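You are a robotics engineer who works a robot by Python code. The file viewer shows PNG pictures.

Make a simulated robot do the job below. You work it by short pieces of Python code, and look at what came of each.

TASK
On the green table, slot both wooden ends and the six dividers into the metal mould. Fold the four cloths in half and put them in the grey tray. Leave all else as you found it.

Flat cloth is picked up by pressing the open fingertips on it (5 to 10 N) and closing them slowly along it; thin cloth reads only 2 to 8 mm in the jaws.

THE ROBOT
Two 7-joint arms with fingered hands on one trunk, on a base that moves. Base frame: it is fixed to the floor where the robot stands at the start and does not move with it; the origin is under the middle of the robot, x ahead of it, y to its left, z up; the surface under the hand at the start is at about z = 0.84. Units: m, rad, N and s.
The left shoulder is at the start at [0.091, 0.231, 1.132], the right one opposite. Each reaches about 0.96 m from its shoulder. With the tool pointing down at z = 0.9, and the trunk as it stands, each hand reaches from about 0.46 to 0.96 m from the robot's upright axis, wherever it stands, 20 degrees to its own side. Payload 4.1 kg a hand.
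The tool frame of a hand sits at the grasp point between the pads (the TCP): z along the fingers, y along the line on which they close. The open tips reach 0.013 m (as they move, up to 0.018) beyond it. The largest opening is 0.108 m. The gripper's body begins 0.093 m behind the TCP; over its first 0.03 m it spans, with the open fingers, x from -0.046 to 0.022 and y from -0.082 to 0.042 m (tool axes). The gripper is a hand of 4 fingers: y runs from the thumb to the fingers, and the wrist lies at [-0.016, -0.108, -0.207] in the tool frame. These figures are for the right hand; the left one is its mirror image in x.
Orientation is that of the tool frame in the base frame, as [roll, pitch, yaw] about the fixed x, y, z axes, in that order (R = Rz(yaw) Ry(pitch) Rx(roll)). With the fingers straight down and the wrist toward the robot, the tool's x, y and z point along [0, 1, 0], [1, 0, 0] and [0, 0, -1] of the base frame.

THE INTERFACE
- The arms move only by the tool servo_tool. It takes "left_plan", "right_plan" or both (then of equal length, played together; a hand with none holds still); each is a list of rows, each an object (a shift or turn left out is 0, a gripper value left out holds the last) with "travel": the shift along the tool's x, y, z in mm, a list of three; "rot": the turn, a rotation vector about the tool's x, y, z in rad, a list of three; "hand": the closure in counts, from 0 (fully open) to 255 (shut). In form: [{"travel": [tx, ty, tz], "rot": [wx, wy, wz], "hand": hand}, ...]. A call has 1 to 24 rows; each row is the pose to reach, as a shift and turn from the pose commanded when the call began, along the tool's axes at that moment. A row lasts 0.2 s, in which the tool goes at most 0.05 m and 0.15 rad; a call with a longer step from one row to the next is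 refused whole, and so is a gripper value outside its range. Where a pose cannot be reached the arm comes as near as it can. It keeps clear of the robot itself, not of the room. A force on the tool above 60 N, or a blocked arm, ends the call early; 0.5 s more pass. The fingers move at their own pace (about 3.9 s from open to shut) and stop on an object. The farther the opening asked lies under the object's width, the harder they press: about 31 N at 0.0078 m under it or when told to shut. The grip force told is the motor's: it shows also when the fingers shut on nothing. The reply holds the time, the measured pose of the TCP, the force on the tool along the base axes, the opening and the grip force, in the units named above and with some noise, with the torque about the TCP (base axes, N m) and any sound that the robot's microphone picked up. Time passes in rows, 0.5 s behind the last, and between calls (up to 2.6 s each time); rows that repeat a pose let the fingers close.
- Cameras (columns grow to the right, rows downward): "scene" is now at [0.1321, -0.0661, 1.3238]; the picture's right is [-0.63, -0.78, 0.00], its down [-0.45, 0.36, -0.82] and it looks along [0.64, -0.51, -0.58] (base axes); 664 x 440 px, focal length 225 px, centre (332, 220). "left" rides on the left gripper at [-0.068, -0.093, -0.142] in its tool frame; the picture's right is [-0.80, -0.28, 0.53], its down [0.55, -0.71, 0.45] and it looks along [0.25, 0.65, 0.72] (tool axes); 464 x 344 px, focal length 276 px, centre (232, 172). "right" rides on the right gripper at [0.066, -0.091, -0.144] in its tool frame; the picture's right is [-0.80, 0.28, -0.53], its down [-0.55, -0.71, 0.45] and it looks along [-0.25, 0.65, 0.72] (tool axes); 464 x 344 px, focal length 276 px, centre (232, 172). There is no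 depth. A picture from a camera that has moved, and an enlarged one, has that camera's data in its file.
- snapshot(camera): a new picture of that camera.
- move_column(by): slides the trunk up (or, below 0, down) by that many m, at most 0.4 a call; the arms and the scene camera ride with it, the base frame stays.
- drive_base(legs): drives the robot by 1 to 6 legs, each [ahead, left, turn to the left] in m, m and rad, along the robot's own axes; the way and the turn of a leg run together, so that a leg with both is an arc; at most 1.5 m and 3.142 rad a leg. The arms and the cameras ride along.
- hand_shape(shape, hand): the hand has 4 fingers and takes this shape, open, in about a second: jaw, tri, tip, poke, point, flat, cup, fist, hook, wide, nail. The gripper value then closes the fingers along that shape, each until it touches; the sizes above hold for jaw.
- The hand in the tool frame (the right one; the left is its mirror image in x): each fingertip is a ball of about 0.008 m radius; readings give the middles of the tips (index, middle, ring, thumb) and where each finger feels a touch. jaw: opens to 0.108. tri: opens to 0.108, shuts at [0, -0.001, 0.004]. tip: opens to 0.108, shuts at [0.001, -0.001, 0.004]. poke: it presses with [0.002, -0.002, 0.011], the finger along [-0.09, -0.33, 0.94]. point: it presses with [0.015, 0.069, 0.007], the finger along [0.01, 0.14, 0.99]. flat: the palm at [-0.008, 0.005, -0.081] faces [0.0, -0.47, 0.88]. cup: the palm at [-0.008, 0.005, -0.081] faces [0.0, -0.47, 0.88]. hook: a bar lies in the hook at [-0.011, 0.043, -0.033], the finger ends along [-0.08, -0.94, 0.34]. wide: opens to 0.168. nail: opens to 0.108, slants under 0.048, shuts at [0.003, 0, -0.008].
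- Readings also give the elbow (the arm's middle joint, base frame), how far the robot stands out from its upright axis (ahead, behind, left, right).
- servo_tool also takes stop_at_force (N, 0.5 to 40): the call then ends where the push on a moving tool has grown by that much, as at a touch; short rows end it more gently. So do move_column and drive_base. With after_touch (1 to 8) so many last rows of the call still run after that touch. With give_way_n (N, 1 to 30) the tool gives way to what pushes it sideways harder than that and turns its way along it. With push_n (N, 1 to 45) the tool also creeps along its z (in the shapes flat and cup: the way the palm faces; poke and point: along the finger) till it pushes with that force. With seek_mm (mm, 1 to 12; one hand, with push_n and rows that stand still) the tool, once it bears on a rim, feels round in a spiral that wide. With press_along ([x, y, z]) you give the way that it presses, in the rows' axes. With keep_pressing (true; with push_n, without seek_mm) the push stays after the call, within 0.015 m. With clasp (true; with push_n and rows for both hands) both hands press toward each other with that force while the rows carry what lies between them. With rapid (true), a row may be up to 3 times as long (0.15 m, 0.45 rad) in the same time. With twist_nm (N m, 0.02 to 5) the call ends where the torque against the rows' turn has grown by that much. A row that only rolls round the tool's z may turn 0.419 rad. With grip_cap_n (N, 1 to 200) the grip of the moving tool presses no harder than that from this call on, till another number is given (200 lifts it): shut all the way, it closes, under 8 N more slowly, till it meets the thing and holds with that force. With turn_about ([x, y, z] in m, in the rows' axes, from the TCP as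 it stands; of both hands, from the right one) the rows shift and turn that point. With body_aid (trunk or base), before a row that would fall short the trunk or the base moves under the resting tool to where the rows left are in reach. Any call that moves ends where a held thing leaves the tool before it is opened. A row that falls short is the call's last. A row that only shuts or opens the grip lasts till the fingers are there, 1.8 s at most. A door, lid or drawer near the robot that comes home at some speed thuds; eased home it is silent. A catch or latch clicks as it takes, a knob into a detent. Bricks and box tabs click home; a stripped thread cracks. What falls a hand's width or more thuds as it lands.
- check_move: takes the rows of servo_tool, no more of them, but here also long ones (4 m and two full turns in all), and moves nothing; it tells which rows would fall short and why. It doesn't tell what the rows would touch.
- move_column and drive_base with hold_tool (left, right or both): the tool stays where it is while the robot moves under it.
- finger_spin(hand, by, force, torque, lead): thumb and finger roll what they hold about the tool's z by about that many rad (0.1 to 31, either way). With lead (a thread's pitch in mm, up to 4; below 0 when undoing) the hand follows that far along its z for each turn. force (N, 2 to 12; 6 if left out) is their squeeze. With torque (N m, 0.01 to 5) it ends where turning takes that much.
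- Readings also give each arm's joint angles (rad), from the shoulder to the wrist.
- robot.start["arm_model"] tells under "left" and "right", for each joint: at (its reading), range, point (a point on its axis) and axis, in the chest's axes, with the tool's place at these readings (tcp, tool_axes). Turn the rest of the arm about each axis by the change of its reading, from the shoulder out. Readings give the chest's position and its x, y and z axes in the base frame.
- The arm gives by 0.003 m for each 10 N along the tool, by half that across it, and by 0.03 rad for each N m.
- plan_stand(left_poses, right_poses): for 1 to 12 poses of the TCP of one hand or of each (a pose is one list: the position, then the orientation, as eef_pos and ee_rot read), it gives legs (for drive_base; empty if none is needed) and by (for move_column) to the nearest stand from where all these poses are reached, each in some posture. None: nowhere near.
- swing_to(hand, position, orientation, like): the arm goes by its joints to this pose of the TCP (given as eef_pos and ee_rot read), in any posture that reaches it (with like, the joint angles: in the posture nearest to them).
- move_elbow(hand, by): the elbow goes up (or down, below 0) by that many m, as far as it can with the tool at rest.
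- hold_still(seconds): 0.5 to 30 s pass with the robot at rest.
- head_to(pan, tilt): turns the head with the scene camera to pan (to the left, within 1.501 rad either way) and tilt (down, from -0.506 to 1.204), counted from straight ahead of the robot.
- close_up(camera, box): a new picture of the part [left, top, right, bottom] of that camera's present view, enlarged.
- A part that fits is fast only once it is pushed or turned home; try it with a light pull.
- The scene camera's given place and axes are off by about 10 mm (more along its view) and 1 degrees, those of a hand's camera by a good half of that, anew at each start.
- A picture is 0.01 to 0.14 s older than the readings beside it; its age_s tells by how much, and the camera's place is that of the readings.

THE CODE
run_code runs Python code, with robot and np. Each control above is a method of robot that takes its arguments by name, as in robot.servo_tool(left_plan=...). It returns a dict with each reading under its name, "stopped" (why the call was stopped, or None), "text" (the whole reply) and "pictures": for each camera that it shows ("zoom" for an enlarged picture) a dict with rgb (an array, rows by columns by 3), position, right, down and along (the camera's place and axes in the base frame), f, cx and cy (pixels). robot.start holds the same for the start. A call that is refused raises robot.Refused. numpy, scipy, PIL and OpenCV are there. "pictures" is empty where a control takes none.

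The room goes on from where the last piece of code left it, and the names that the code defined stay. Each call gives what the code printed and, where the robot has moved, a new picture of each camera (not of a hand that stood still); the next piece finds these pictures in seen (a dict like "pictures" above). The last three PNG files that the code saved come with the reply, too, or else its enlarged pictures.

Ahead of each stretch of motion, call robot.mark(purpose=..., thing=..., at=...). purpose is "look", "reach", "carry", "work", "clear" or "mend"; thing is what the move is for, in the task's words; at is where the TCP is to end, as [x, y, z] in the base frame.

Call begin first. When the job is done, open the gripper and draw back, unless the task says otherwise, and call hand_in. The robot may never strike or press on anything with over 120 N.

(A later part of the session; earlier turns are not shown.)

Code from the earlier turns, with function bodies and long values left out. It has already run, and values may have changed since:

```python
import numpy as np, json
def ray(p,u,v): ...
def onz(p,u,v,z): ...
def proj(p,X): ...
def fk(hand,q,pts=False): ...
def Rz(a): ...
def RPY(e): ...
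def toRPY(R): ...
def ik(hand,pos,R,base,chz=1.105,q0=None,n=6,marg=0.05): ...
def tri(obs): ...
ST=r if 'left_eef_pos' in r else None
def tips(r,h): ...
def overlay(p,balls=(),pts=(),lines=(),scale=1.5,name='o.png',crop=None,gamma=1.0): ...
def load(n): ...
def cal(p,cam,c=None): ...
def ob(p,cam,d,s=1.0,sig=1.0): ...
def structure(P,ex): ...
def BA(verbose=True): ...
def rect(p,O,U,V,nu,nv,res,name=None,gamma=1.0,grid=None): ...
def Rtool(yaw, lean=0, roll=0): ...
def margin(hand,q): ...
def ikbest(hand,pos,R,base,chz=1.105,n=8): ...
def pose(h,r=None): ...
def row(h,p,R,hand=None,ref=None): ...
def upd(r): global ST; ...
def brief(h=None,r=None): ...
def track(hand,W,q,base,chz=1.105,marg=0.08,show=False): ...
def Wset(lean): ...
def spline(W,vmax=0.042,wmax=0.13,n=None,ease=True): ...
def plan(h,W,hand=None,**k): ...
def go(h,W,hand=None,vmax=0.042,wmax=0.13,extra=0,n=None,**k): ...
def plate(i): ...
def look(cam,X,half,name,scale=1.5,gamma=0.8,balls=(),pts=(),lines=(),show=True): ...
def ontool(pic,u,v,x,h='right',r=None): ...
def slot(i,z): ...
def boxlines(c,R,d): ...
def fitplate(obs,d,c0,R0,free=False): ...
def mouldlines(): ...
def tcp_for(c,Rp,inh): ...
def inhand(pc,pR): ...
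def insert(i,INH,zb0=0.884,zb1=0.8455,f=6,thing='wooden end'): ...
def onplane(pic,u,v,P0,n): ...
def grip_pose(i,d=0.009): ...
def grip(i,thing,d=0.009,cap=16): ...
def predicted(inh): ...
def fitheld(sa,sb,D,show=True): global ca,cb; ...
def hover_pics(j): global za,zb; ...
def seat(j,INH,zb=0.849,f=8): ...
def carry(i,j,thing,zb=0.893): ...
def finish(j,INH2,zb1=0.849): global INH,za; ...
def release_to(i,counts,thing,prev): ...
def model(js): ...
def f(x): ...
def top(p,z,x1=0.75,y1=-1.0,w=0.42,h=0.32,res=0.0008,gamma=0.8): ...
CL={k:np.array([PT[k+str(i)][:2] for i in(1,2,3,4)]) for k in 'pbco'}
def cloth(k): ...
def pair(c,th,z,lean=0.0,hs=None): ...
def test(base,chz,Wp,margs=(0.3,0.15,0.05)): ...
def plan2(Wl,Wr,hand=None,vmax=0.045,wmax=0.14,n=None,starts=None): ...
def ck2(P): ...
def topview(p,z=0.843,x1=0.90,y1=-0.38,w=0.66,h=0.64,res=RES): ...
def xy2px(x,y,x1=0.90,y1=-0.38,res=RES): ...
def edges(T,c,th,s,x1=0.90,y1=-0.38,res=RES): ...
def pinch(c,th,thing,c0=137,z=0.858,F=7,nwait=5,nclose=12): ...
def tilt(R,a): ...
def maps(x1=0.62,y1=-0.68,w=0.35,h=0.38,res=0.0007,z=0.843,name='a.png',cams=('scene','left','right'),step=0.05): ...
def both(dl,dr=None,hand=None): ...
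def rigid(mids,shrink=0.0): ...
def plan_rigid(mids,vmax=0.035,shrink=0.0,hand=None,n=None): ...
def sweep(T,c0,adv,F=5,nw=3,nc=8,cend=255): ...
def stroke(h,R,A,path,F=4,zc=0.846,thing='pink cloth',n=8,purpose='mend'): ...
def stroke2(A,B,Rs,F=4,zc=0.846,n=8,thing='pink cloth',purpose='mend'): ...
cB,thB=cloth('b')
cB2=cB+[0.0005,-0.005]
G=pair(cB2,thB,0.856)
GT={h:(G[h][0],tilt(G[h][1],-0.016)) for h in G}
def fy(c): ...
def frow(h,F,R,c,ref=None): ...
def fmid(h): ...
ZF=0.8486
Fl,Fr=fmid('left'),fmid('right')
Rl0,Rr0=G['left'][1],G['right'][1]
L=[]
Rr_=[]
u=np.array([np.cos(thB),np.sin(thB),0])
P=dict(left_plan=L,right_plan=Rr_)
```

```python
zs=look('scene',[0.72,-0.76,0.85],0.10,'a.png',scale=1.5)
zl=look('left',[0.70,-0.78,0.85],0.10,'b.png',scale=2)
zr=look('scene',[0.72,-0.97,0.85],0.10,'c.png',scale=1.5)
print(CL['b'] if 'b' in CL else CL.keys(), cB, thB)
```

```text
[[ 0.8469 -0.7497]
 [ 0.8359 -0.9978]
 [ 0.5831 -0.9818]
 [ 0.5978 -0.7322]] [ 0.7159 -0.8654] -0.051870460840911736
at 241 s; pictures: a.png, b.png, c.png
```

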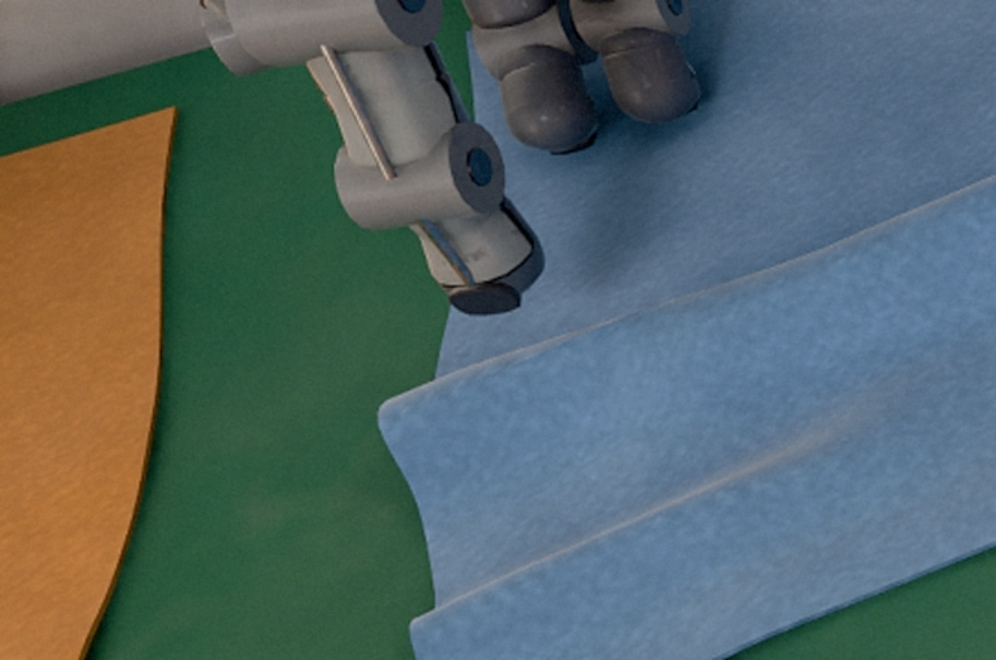

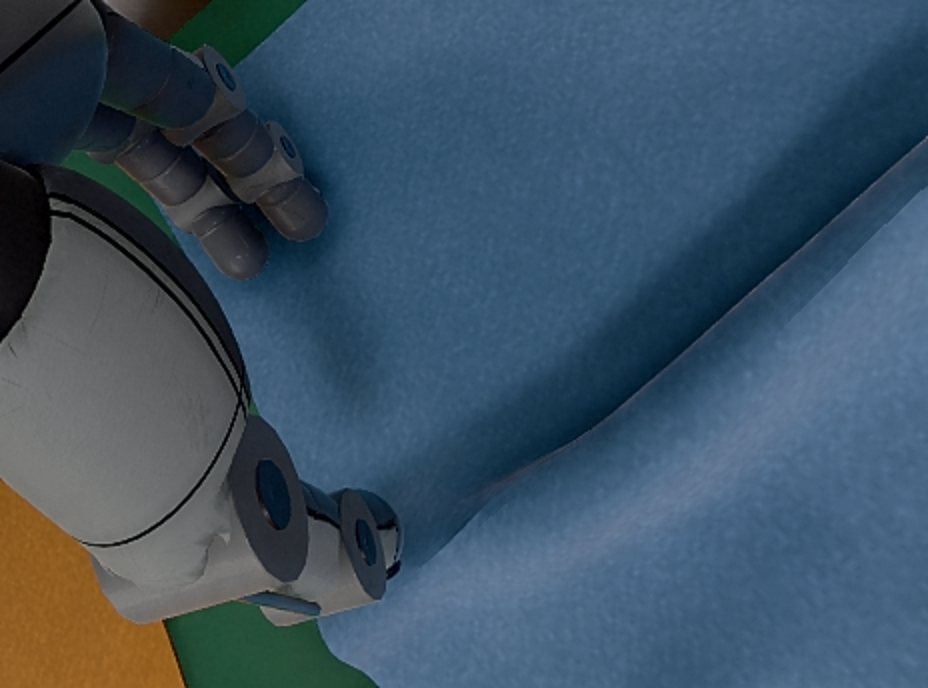

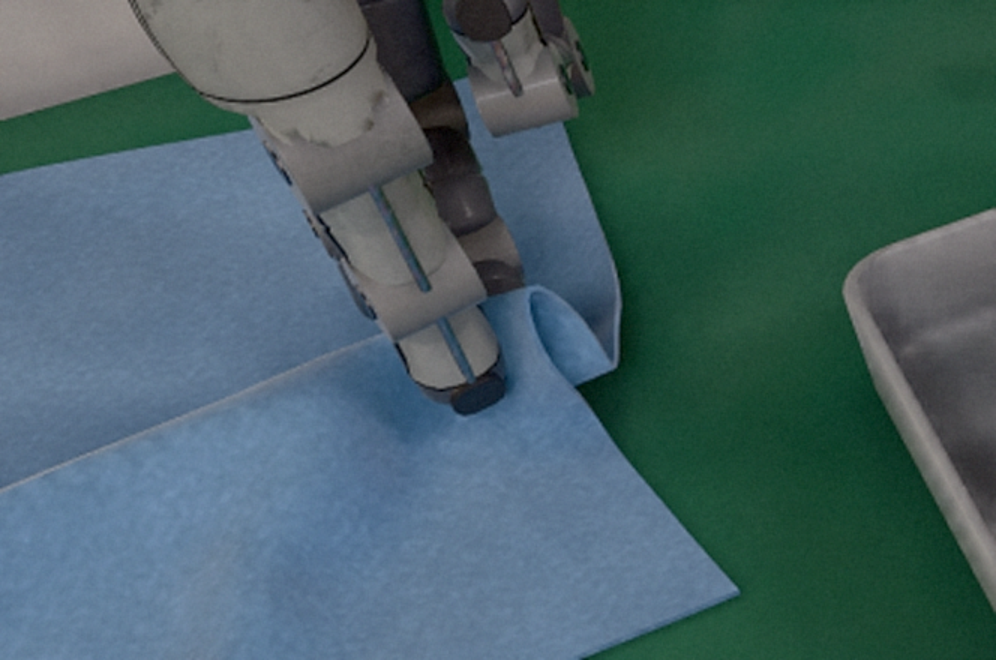

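```python
for h in ('left','right'): print(h,ST[h+'_fingertips']); print(tips(ST,h))
maps(0.86,-0.72,.30,.28,.0005,cams=('scene',),step=0.02,name='a.png')
maps(0.86,-0.72,.30,.28,.0005,cams=('left','right'),step=0.02,name='b.png')
```

```text
left [[-0.0099, 0.0386, 0.0044], [0.01, 0.0395, 0.0039], [0.0271, -0.0083, -0.0603], [0.0037, -0.0398, 0.0027]]
[[ 0.7858 -0.791   0.8488]
 [ 0.7887 -0.7713  0.849 ]
 [ 0.7633 -0.7518  0.9244]
 [ 0.7129 -0.7705  0.8732]]
right [[0.0069, 0.0408, 0.0027], [-0.0076, 0.0044, 0.0074], [-0.0275, -0.0085, -0.0618], [0.001, -0.0055, 0.0039]]
[[ 0.7452 -0.9572  0.85  ]
 [ 0.7086 -0.971   0.8548]
 [ 0.7136 -0.9914  0.9249]
 [ 0.7001 -0.9623  0.8608]]
at 241 s; pictures: a.png, b.png
```

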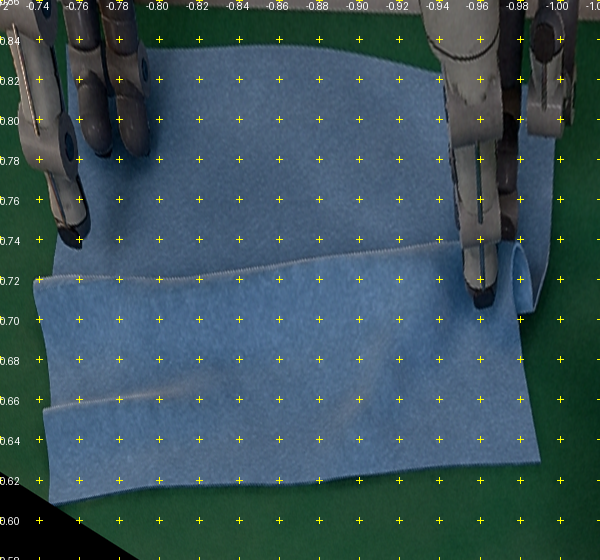

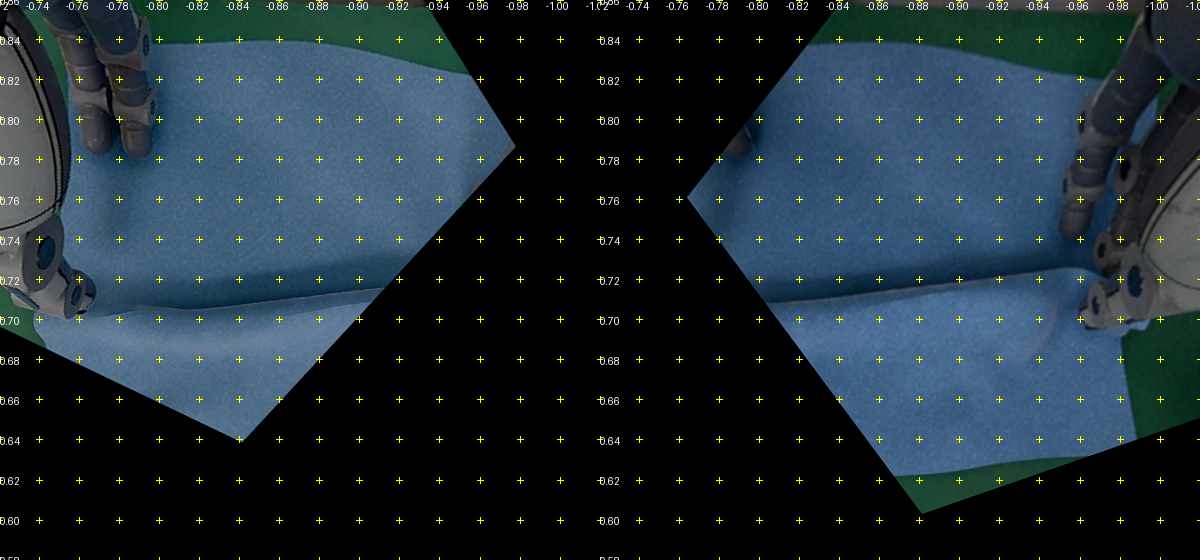

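```python
RL=tilt(Rtool(1.53),0.10); RR=tilt(Rtool(1.57),0.10)
def fpose(F,R,c): return np.array(F)-R@[0,fy(c),0.004]
FL0=np.array([0.752,-0.783,0.8495]); FR0=np.array([0.745,-0.967,0.8495])
cL0,cR0=121,174
pl,Rl=pose('left'); pr,Rr=pose('right')
# left: up a little, back over the crest, down
WL=[(fpose([0.775,-0.782,0.857],tilt(Rtool(1.49),0.28),105),tilt(Rtool(1.49),0.28)),
    (fpose([0.754,-0.783,0.857],tilt(Rtool(1.52),0.20),118),tilt(Rtool(1.52),0.20)),
    (fpose(FL0,RL,cL0),RL)]
SL=spline([(pl,Rl)]+WL,n=8)
SR=spline([(pr,Rr),(pr+[0.003,0,0.001],Rr),(fpose(FR0,RR,cR0),RR)],n=8)
cl=np.interp([s[2] for s in SL],[0,1,2,3],[98,105,118,cL0])
cr=[205,190,178,cR0,cR0,cR0,cR0,cR0]
def tipsat(p,R,c): return p+R@[0,fy(c),0.004], p+R@[0,-fy(c),0.0025]
for k in range(8):
    print(np.round(np.r_[tipsat(SL[k][0],SL[k][1],cl[k])],4), np.round(np.r_[tipsat(SR[k][0],SR[k][1],cr[k])],4))
P=dict(left_plan=[row('left',s[0],s[1],c) for s,c in zip(SL,cl)],right_plan=[row('right',s[0],s[1],c) for s,c in zip(SR,cr)])
ck2(P)
```

```text
[ 0.7844 -0.7816  0.8521  0.7076 -0.7746  0.8768] [ 0.7272 -0.9637  0.8555  0.6918 -0.9631  0.8665]
[ 0.7738 -0.7821  0.8571  0.6988 -0.7761  0.8801] [ 0.7361 -0.9642  0.8547  0.6945 -0.9636  0.8664]
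[ 0.7632 -0.7826  0.8575  0.6896 -0.7778  0.8778] [ 0.7409 -0.9647  0.8538  0.694  -0.9641  0.8655]
[ 0.756  -0.7829  0.8573  0.6837 -0.779   0.8748] [ 0.7431 -0.9652  0.8531  0.6943 -0.9648  0.8639]
[ 0.7534 -0.783   0.8564  0.6817 -0.7795  0.8713] [ 0.744  -0.9657  0.8523  0.6949 -0.9654  0.8619]
[ 0.7525 -0.783   0.8543  0.6808 -0.7799  0.8667] [ 0.7446 -0.9662  0.8513  0.6952 -0.966   0.8597]
[ 0.752  -0.783   0.8513  0.6803 -0.78    0.8612] [ 0.7449 -0.9667  0.8502  0.6954 -0.9666  0.8573]
[ 0.752  -0.783   0.8495  0.6803 -0.7801  0.8582] [ 0.745  -0.967   0.8495  0.6954 -0.967   0.856 ]
8 ['every row is in reach']
at 241 s; pictures: scene
```

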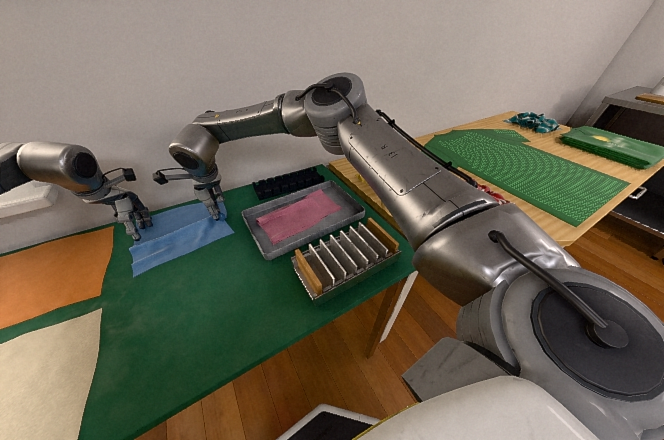

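```python
refR=(np.array([0.7042,-0.9634,0.856]),tilt(Rr0,0.3))
FR0=np.array([0.745,-0.967,0.8505])
SR=spline([(pr,Rr),(pr+[0.003,0,0.0],Rr),(fpose(FR0,RR,cR0),RR)],n=8)
P=dict(left_plan=[row('left',s[0],s[1],c) for s,c in zip(SL,cl)],right_plan=[row('right',s[0],s[1],c,refR) for s,c in zip(SR,cr)])
robot.mark(purpose='reach',thing='blue cloth',at=list(fpose(FL0,RL,cL0)))
r=upd(robot.servo_tool(**P)); brief()
for h in('left','right'): print(tips(ST,h))
maps(0.86,-0.72,.30,.28,.0007,step=0.02)
```

```text
left t 243.0 pos [0.7164, -0.7811, 0.8568] rot [-3.035, 0.005, 1.531] F [1.5, -0.3, 1.5] w 0.0571 grip 0.0 q [1.468, 0.841, -1.422, 1.286, -1.85, 1.033, -2.314]
right t 243.0 pos [0.7167, -0.9662, 0.8563] rot [-3.047, 0.0, 1.574] F [-1.9, 1.3, 3.3] w 0.0357 grip 0.0 q [1.726, 0.593, -1.799, 1.171, -1.658, 0.895, -2.096]
   left joints allow a turn about the tool's z of : [0.349, -1.745]
   right joints allow a turn about the tool's z of : [1.396, -0.524]
[[ 0.7508 -0.7926  0.8486]
 [ 0.7519 -0.7728  0.8487]
 [ 0.7157 -0.7536  0.9175]
 [ 0.6801 -0.7759  0.8587]]
[[ 0.7411 -0.9572  0.8499]
 [ 0.7402 -0.976   0.8502]
 [ 0.7148 -0.9932  0.9163]
 [ 0.6914 -0.968   0.8556]]
at 243 s; pictures: scene, right, left, a.png
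```

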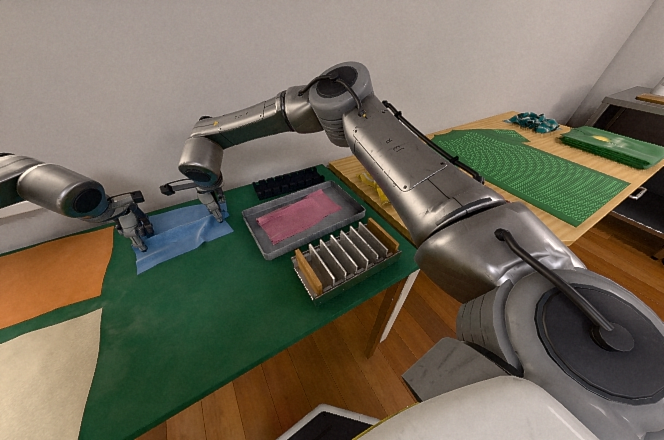

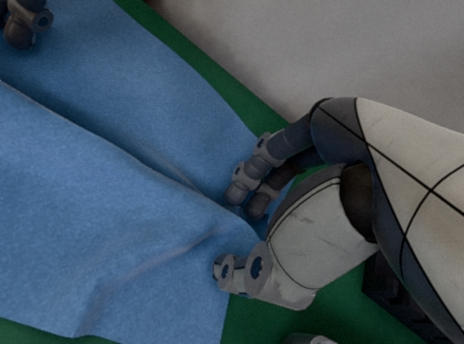

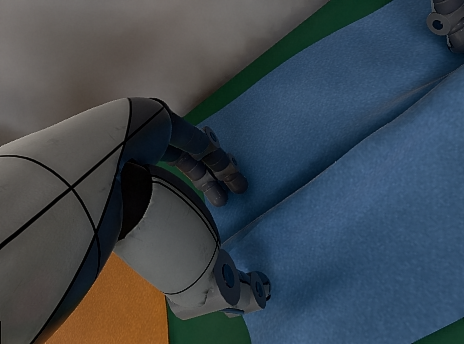

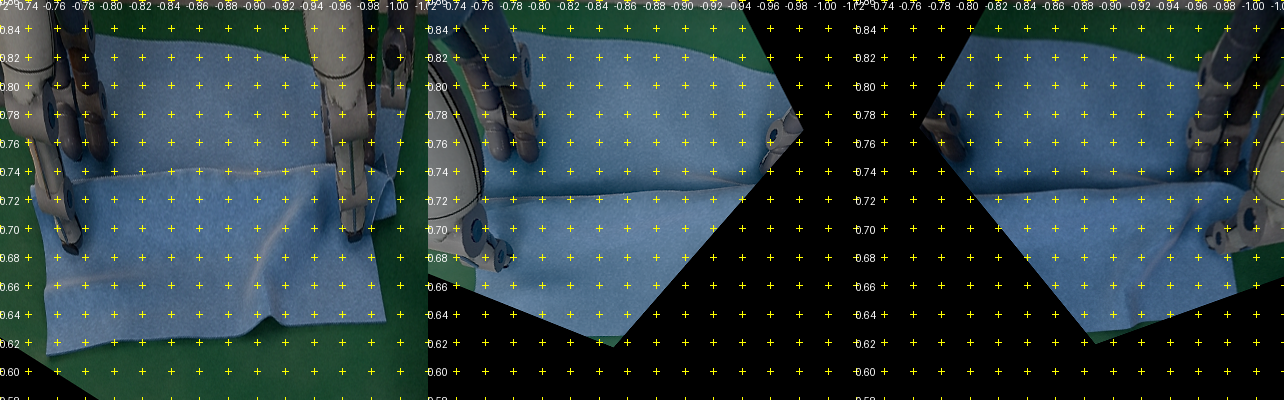

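```python
zr=look('scene',[0.72,-0.96,0.85],0.11,'a.png',scale=1.5)
zr=look('right',[0.73,-0.95,0.85],0.11,'b.png',scale=2)
maps(0.86,-0.72,.32,.28,.0005,cams=('scene','left'),step=0.02,name='c.png')
```

```text
at 243 s; pictures: a.png, b.png, c.png
```

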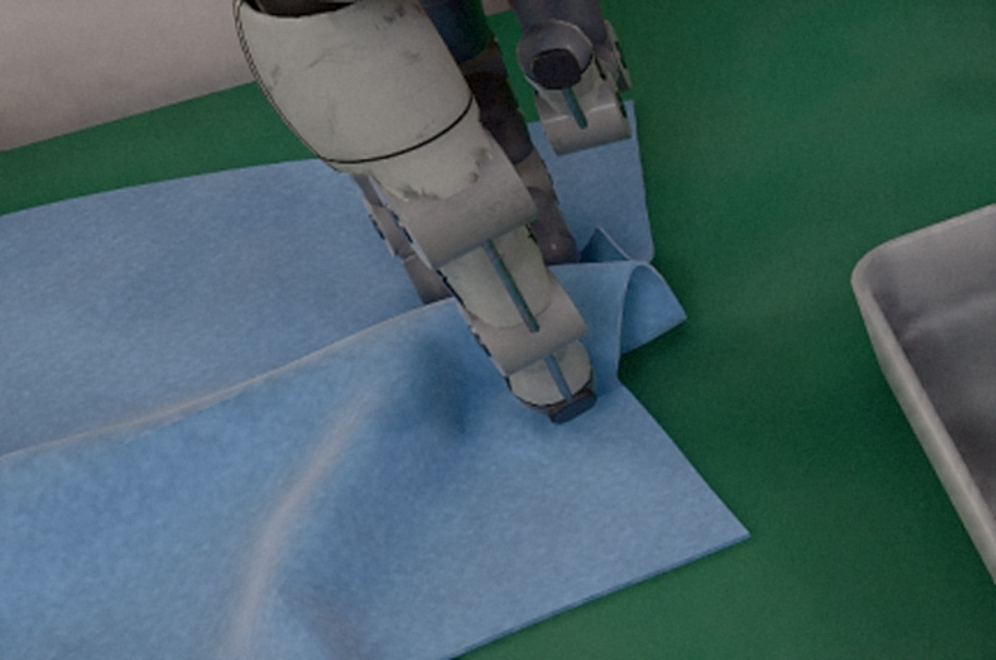

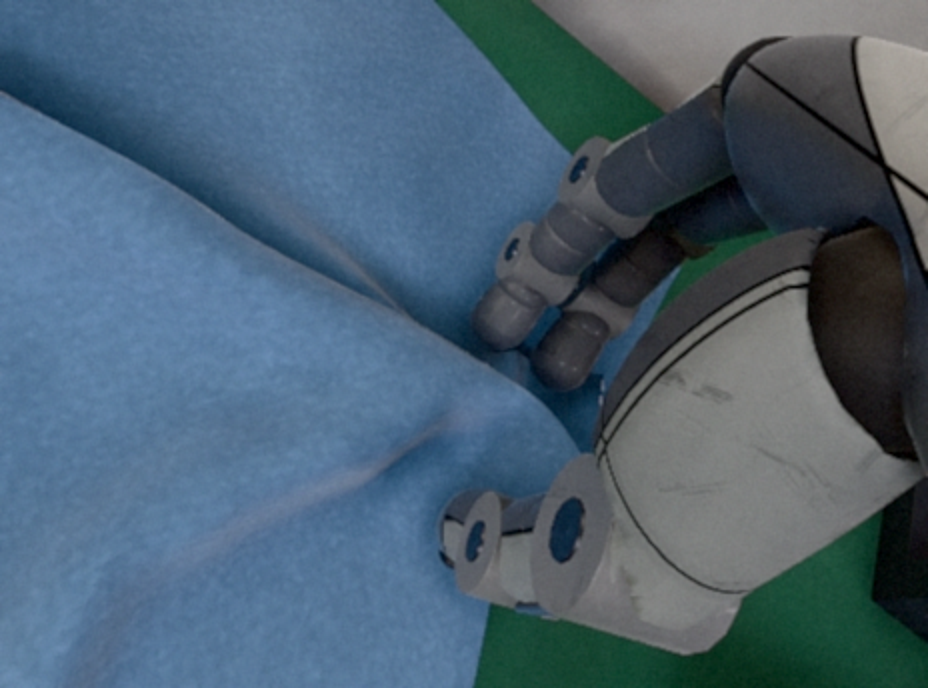

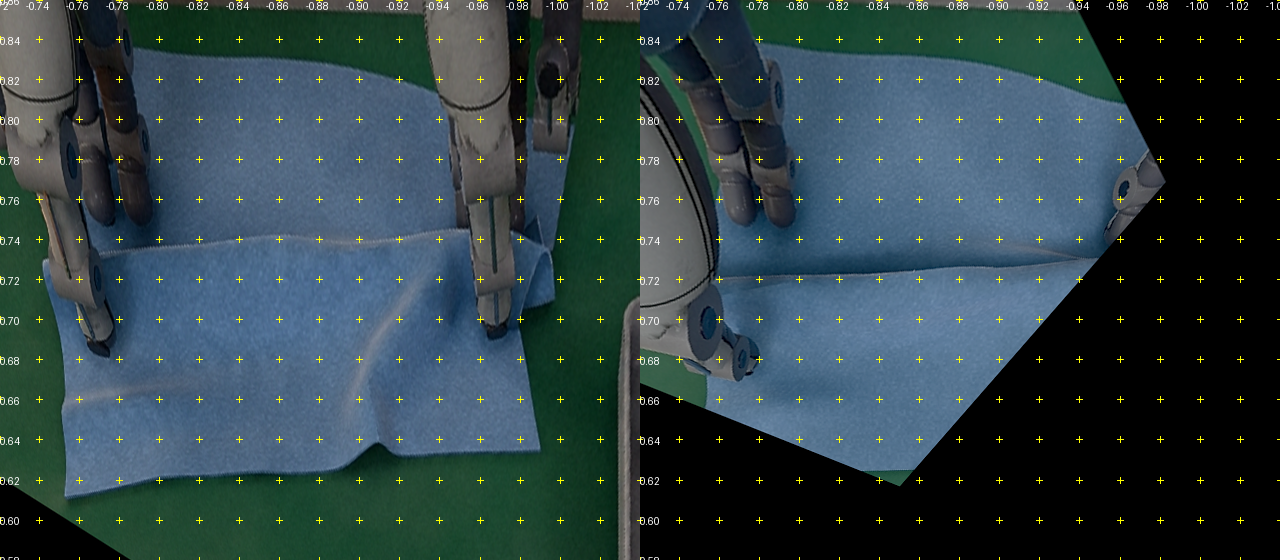

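```python
RL=tilt(Rtool(1.53),-0.016); RR=tilt(Rtool(1.574),-0.016)
cL=176
TL=np.array([0.7245,-0.782,0.8535]); TR=np.array([0.716,-0.9665,0.8524])
pl,Rl=pose('left'); pr,Rr=pose('right')
SL=spline([(pl,Rl),(np.array([0.7235,-0.782,0.859]),tilt(Rtool(1.53),0.10)),(TL,RL)],n=6)
cl=[140,160,cL,cL,cL,cL]
SR=spline([(pr,Rr),(TR,RR)],n=6)
P=dict(left_plan=[row('left',s[0],s[1],c) for s,c in zip(SL,cl)],right_plan=[row('right',s[0],s[1]) for s in SR])
robot.mark(purpose='reach',thing='blue cloth',at=list(TL))
r=upd(robot.servo_tool(**P)); brief()
for h in('left','right'): print(tips(ST,h))
maps(0.86,-0.72,.30,.28,.0007,step=0.02)
```

```text
left t 244.7 pos [0.7244, -0.7819, 0.8533] rot [3.124, -0.003, 1.532] F [0.3, -0.5, 0.7] w 0.0328 grip 0.0 q [1.466, 0.859, -1.442, 1.368, -2.007, 0.967, -2.175]
right t 244.7 pos [0.7155, -0.9664, 0.8539] rot [3.122, -0.002, 1.571] F [0.0, -0.7, 6.2] w 0.0354 grip 0.1 q [1.763, 0.606, -1.847, 1.283, -1.833, 0.841, -1.878]
   left joints allow a turn about the tool's z of : [0.349, -1.92]
   right joints allow a turn about the tool's z of : [1.571, -0.524]
[[ 0.7471 -0.7918  0.8485]
 [ 0.7488 -0.773   0.85  ]
 [ 0.7161 -0.7546  0.9135]
 [ 0.7002 -0.7799  0.8503]]
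[[ 0.7405 -0.9575  0.8503]
 [ 0.7403 -0.9747  0.8507]
 [ 0.7067 -0.9935  0.9132]
 [ 0.69   -0.9679  0.8502]]
at 245 s; pictures: scene, right, left, a.png
```

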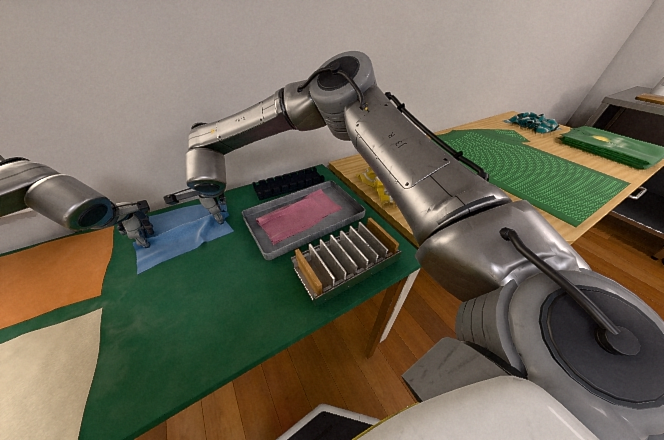

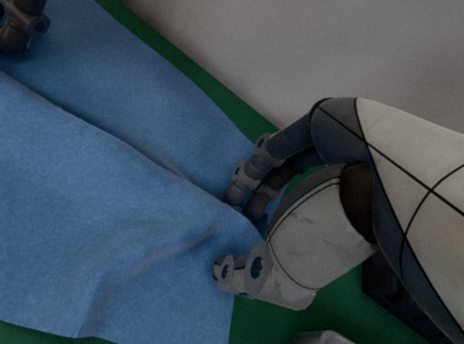

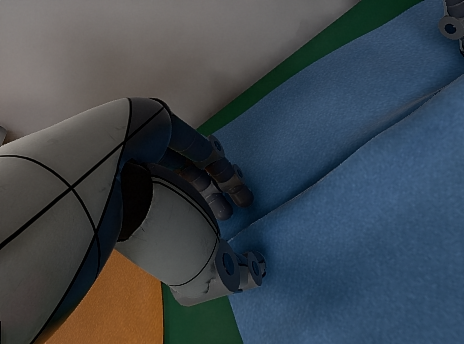

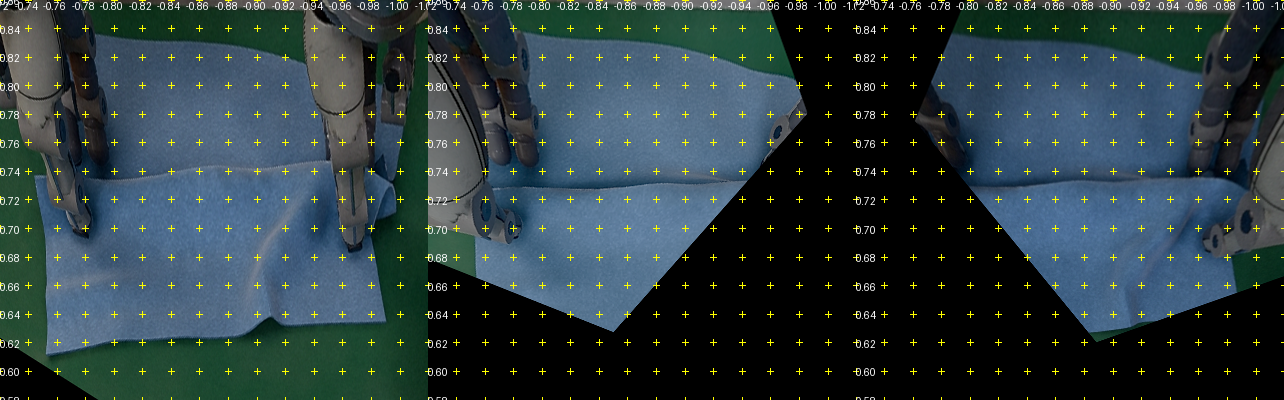

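```python
robot.mark(purpose='work',thing='blue cloth',at=list(TL))
sweep({'left':(pose('left')[0],pose('left')[1])},176,0.0,F=4,nw=2,nc=6)
maps(0.86,-0.72,.30,.28,.0007,step=0.02)
z=look('scene',[0.72,-0.78,0.85],0.10,'b.png',scale=1.2)
```

```text
left t 247.8 pos [0.7247, -0.7818, 0.8522] rot [3.122, -0.002, 1.532] F [2.5, 1.4, 6.4] w 0.0084 grip 14.0 q [1.464, 0.859, -1.442, 1.368, -2.011, 0.963, -2.171]
right t 247.8 pos [0.7159, -0.9663, 0.8536] rot [3.122, -0.002, 1.571] F [1.4, -0.5, 3.7] w 0.0365 grip 3.8 q [1.761, 0.604, -1.847, 1.279, -1.831, 0.841, -1.883]
   left_mean force : [1.86, 0.31, 3.83]
   right_mean force : [-0.81, -1.0, 5.63]
   left joints allow a turn about the tool's z of : [0.349, -1.92]
[[ 0.7352 -0.7915  0.8487]
 [ 0.7331 -0.772   0.8506]
 [ 0.721  -0.7548  0.9233]
 [ 0.7215 -0.7837  0.8529]]
at 248 s; pictures: scene, right, left, a.png, b.png
```

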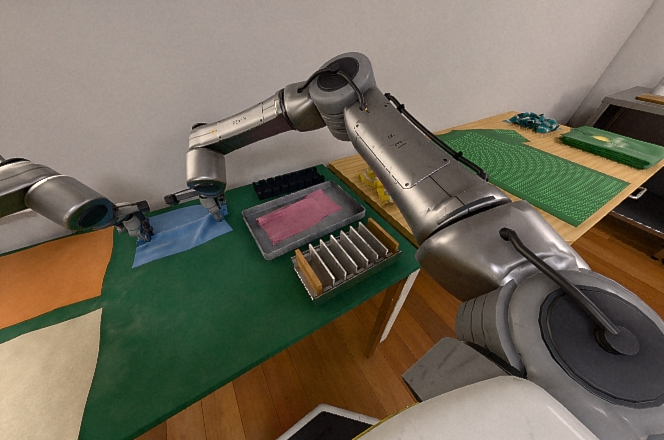

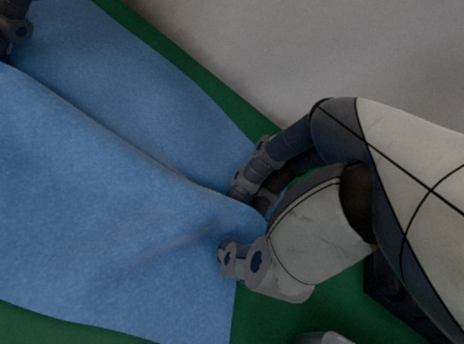

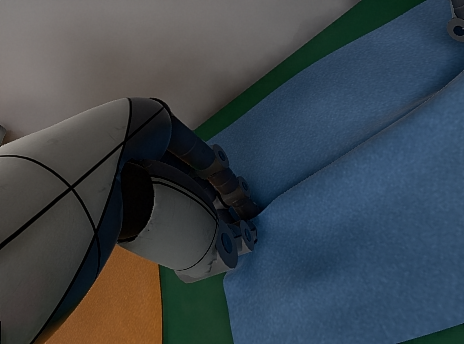

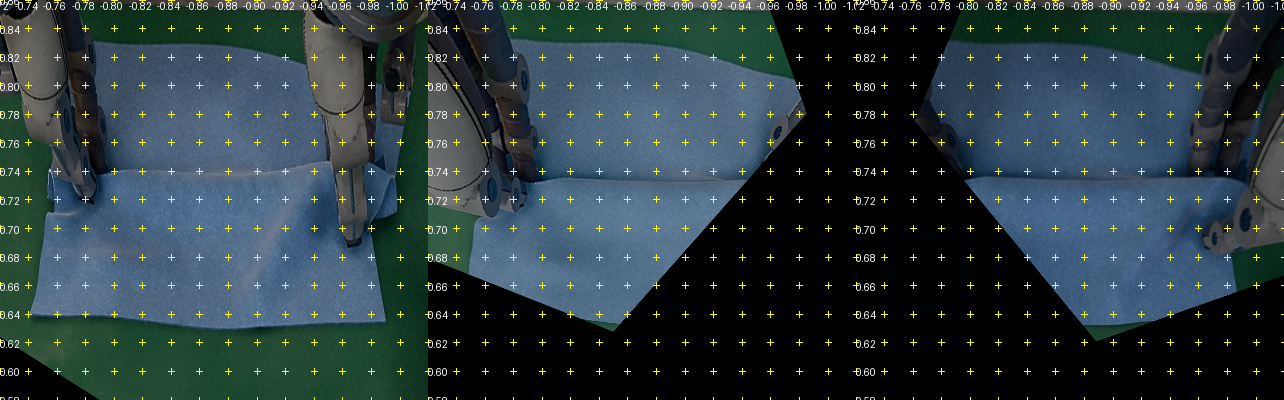

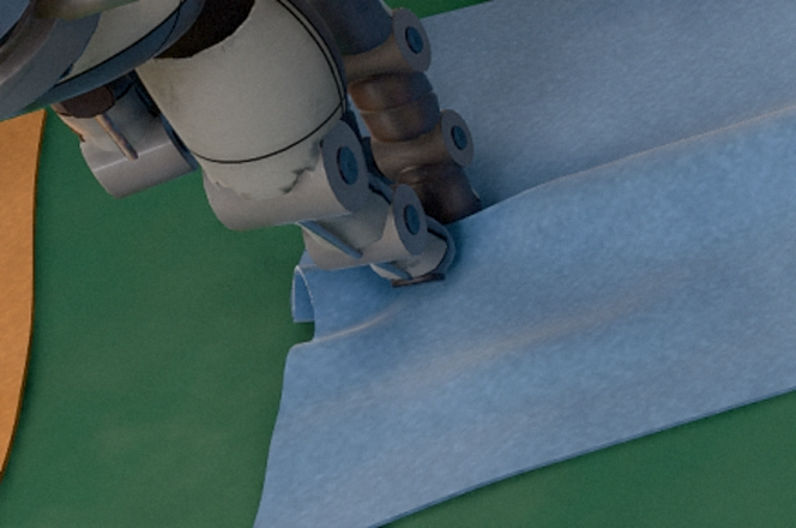

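```python
pl,Rl=pose('left')
robot.mark(purpose='work',thing='blue cloth',at=list(pl+[-0.003,0,0.028]))
r=upd(robot.servo_tool(left_plan=[row('left',pl+[-0.003*d/28,0,d/1000],Rl) for d in (2,5,9,14,20,25,28)])); brief()
maps(0.86,-0.72,.30,.28,.0007,step=0.02)
z=look('scene',[0.72,-0.96,0.85],0.11,'b.png',scale=1.3)
z=look('left',[0.73,-0.90,0.85],0.14,'c.png',scale=1.8)
```

```text
left t 250.3 pos [0.7215, -0.7818, 0.8776] rot [3.126, -0.003, 1.532] F [0.1, -0.2, 0.1] w 0.0049 grip 13.9 q [1.497, 0.881, -1.429, 1.391, -1.979, 0.998, -2.187]
right t 250.3 pos [0.7166, -0.9666, 0.8535] rot [3.124, -0.002, 1.569] F [1.4, -1.1, 4.3] w 0.0267 grip 0.7 q [1.761, 0.606, -1.847, 1.279, -1.831, 0.841, -1.883]
   left joints allow a turn about the tool's z of : [0.349, -1.92]
at 250 s; pictures: scene, right, left, a.png, b.png, c.png
```

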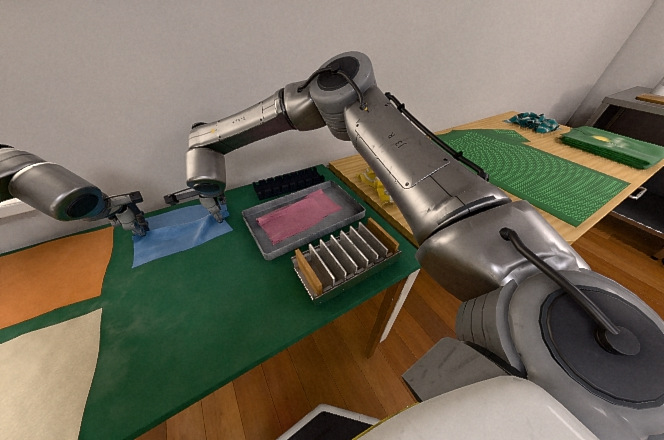

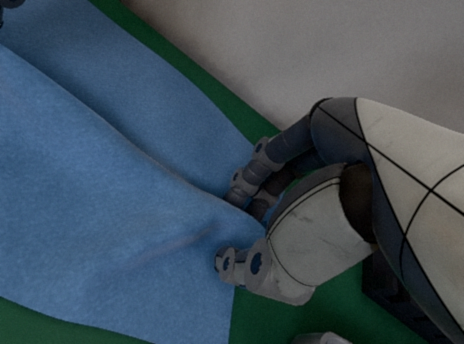

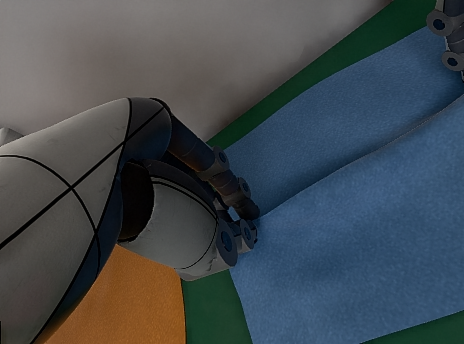

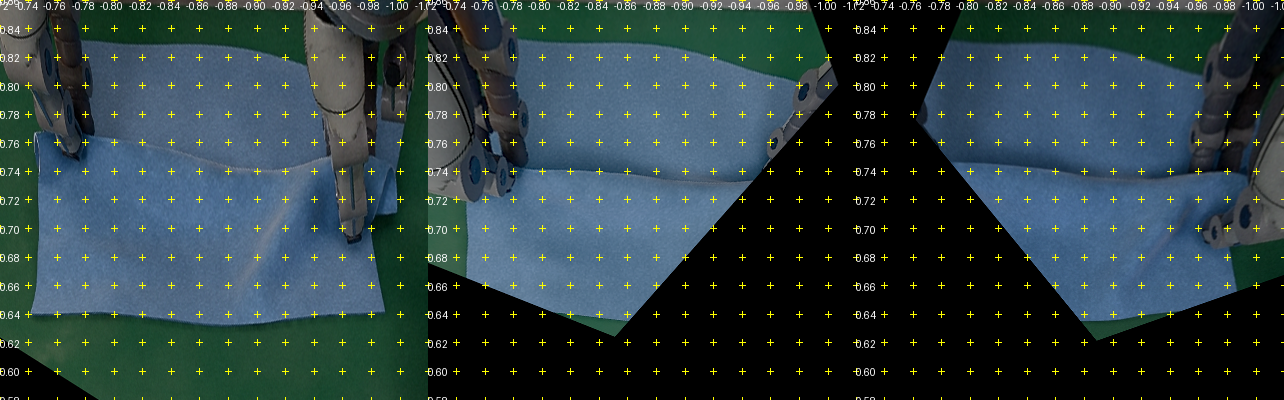

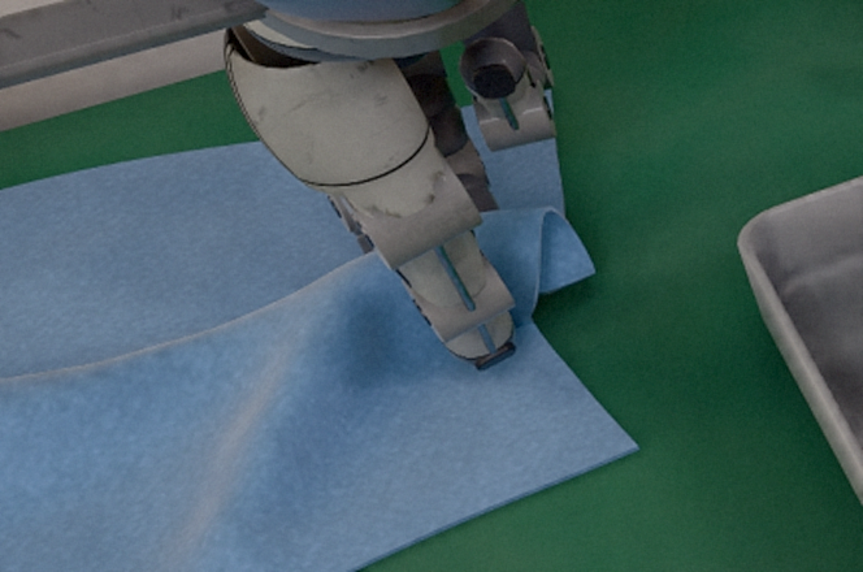

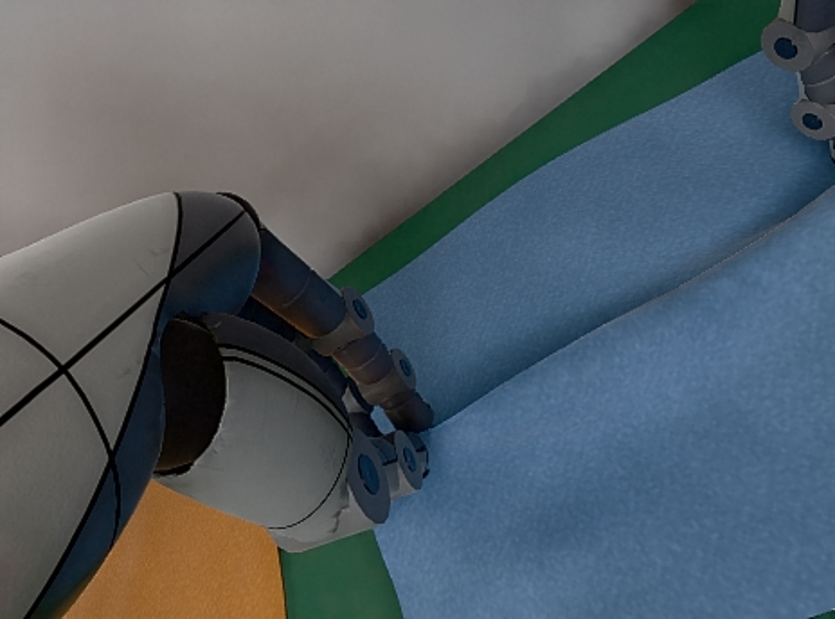

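```python
for h in('left','right'): print(ST[h+'_fingertips']); print(tips(ST,h))
z=look('right',[0.73,-0.96,0.85],0.06,'a.png',scale=2)
z=look('scene',[0.73,-0.99,0.86],0.06,'b.png',scale=1.3)
z=look('scene',[0.72,-0.76,0.87],0.07,'c.png',scale=1.3)
```

```text
[[-0.0091, 0.0096, 0.0038], [0.0101, 0.0073, 0.0016], [0.027, -0.0034, -0.0711], [-0.0025, -0.0036, 0.0013]]
[[ 0.7308 -0.7913  0.8739]
 [ 0.7292 -0.772   0.8761]
 [ 0.718  -0.7549  0.9487]
 [ 0.7178 -0.7842  0.8762]]
[[0.009, 0.0186, 0.0041], [-0.0102, 0.0177, 0.004], [-0.0279, -0.0068, -0.0623], [-0.0015, -0.021, 0.0024]]
[[ 0.7353 -0.9576  0.8497]
 [ 0.7343 -0.9768  0.8498]
 [ 0.7087 -0.9946  0.9156]
 [ 0.6956 -0.9681  0.8507]]
at 250 s; pictures: a.png, b.png, c.png
```

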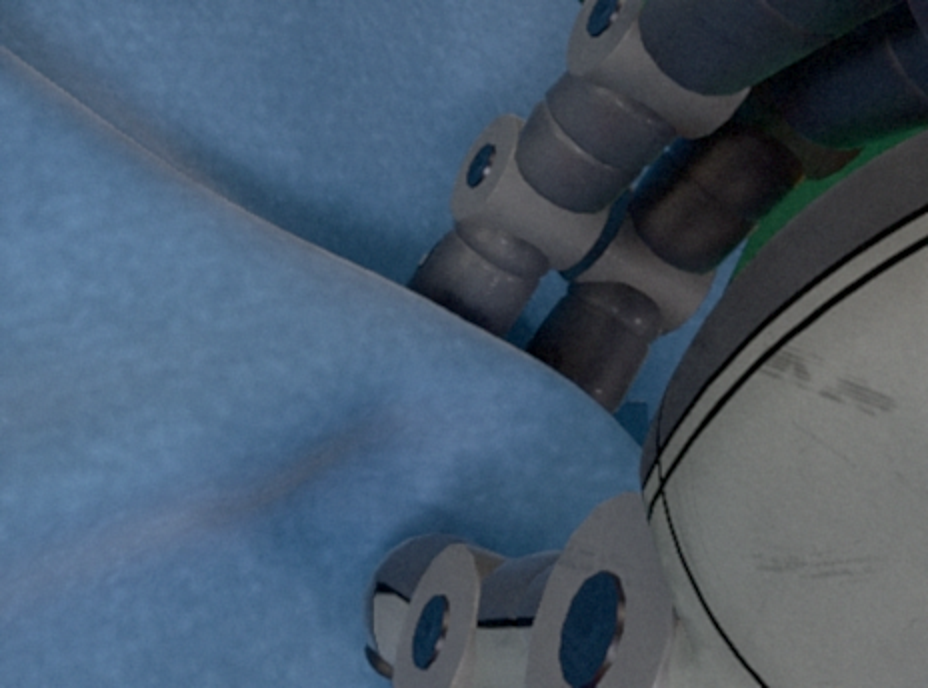

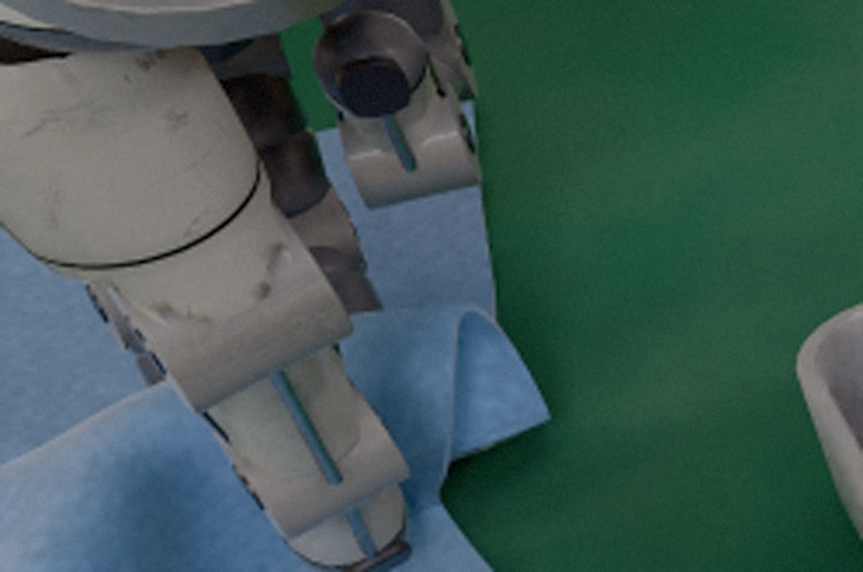

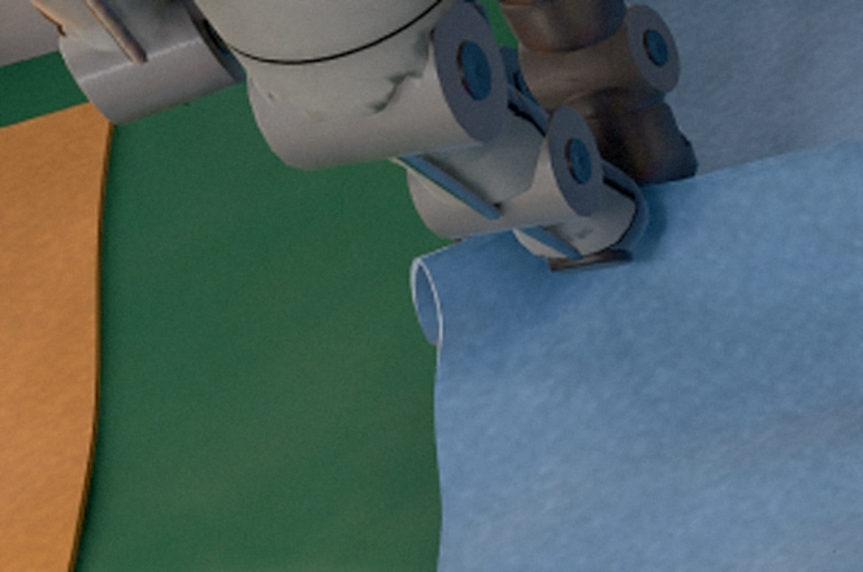

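```python
pr,Rr=pose('right')
RR=tilt(Rtool(1.571),0.05)
robot.mark(purpose='work',thing='blue cloth',at=list(pr))
sweep({'right':(np.array([0.7165,-0.9666,0.8535]),RR)},195,0.0,F=4,nw=2,nc=5)
maps(0.86,-0.72,.30,.28,.0007,step=0.02)
z=look('scene',[0.72,-0.97,0.86],0.09,'b.png',scale=1.3)
```

```text
left t 252.8 pos [0.7216, -0.7819, 0.8779] rot [3.126, -0.003, 1.532] F [0.6, -0.6, 0.8] w 0.0049 grip 14.3 q [1.497, 0.881, -1.429, 1.391, -1.977, 0.998, -2.187]
right t 252.8 pos [0.7162, -0.9672, 0.8536] rot [-3.093, 0.0, 1.569] F [1.2, -1.0, 5.1] w 0.0061 grip 14.1 q [1.74, 0.599, -1.82, 1.218, -1.726, 0.869, -2.007]
   left_mean force : [0.48, -0.68, 0.4]
   right_mean force : [0.82, -0.87, 4.29]
   right joints allow a turn about the tool's z of : [1.396, -0.524]
[[ 0.726  -0.9583  0.8499]
 [ 0.7245 -0.9779  0.8493]
 [ 0.7152 -0.9948  0.9248]
 [ 0.7105 -0.9658  0.8529]]
at 253 s; pictures: scene, right, a.png, b.png
```

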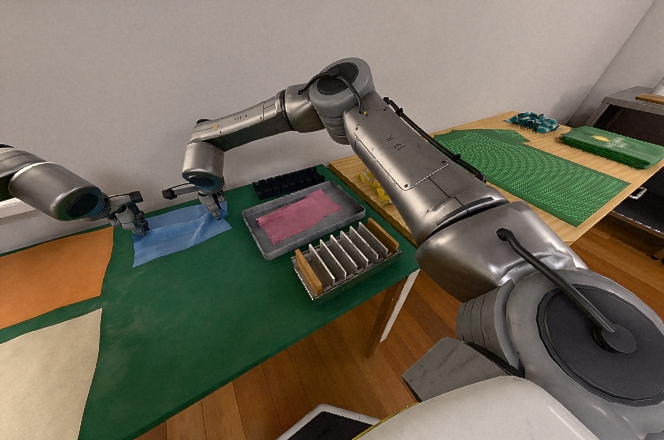

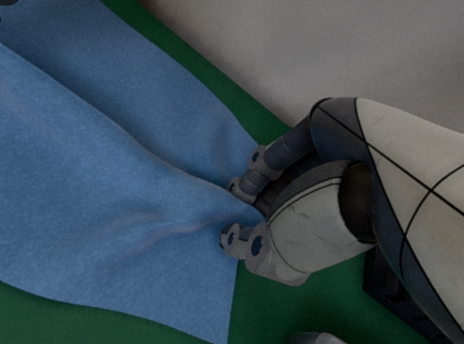

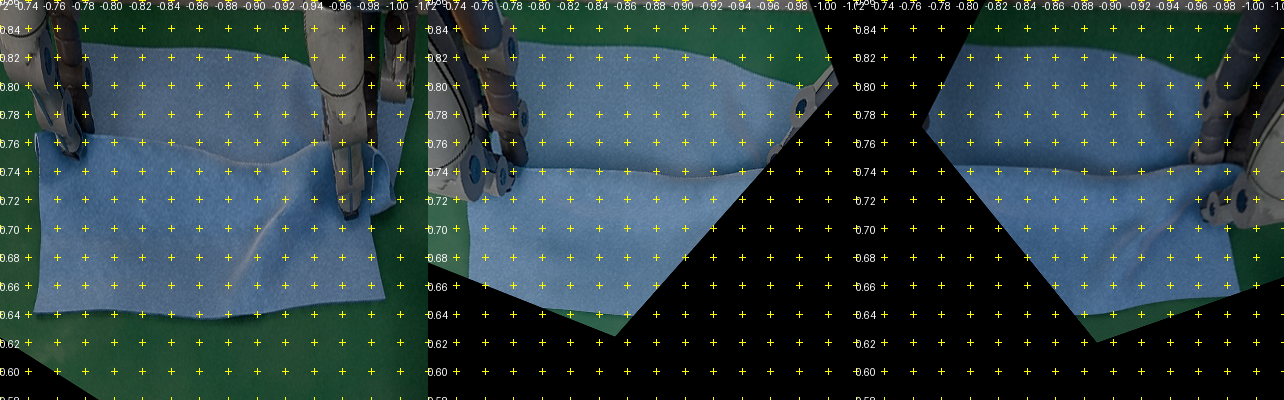

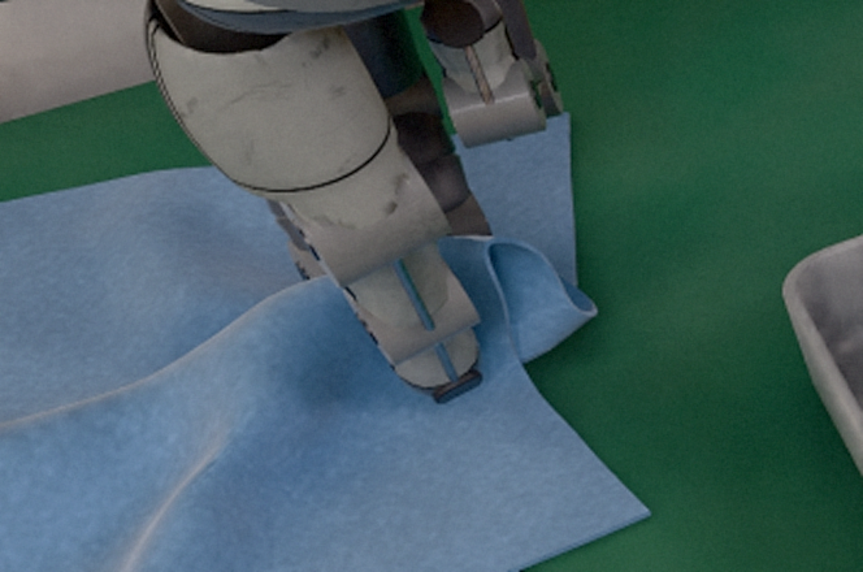

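```python
pl,Rl=pose('left'); pr,Rr=pose('right')
robot.mark(purpose='work',thing='blue cloth',at=list(pr+[0,0,0.135]))
D=[2,4,8,14,22,32,45,60,76,92,108,122,131,135]
P=both([[-0.005*d/135,0.001*d/135,d/1000] for d in D],[[0,0,d/1000] for d in D])
r=upd(robot.servo_tool(**P)); brief()
z=look('scene',[0.70,-0.87,0.93],0.22,'a.png',scale=1.5)
```

```text
left t 256.8 pos [0.7163, -0.7815, 1.0135] rot [3.126, -0.003, 1.532] F [0.2, 0.1, 0.4] w 0.0049 grip 14.0 q [1.66, 0.946, -1.353, 1.375, -1.808, 1.166, -2.316]
right t 256.8 pos [0.7162, -0.9666, 0.9859] rot [-3.089, 0.002, 1.569] F [0.0, -0.5, 0.0] w 0.0029 grip 13.8 q [1.88, 0.682, -1.724, 1.208, -1.574, 1.035, -2.169]
   left joints allow a turn about the tool's z of : [0.349, -1.92]
   right joints allow a turn about the tool's z of : [1.396, -0.524]
at 257 s; pictures: scene, right, left, a.png
```

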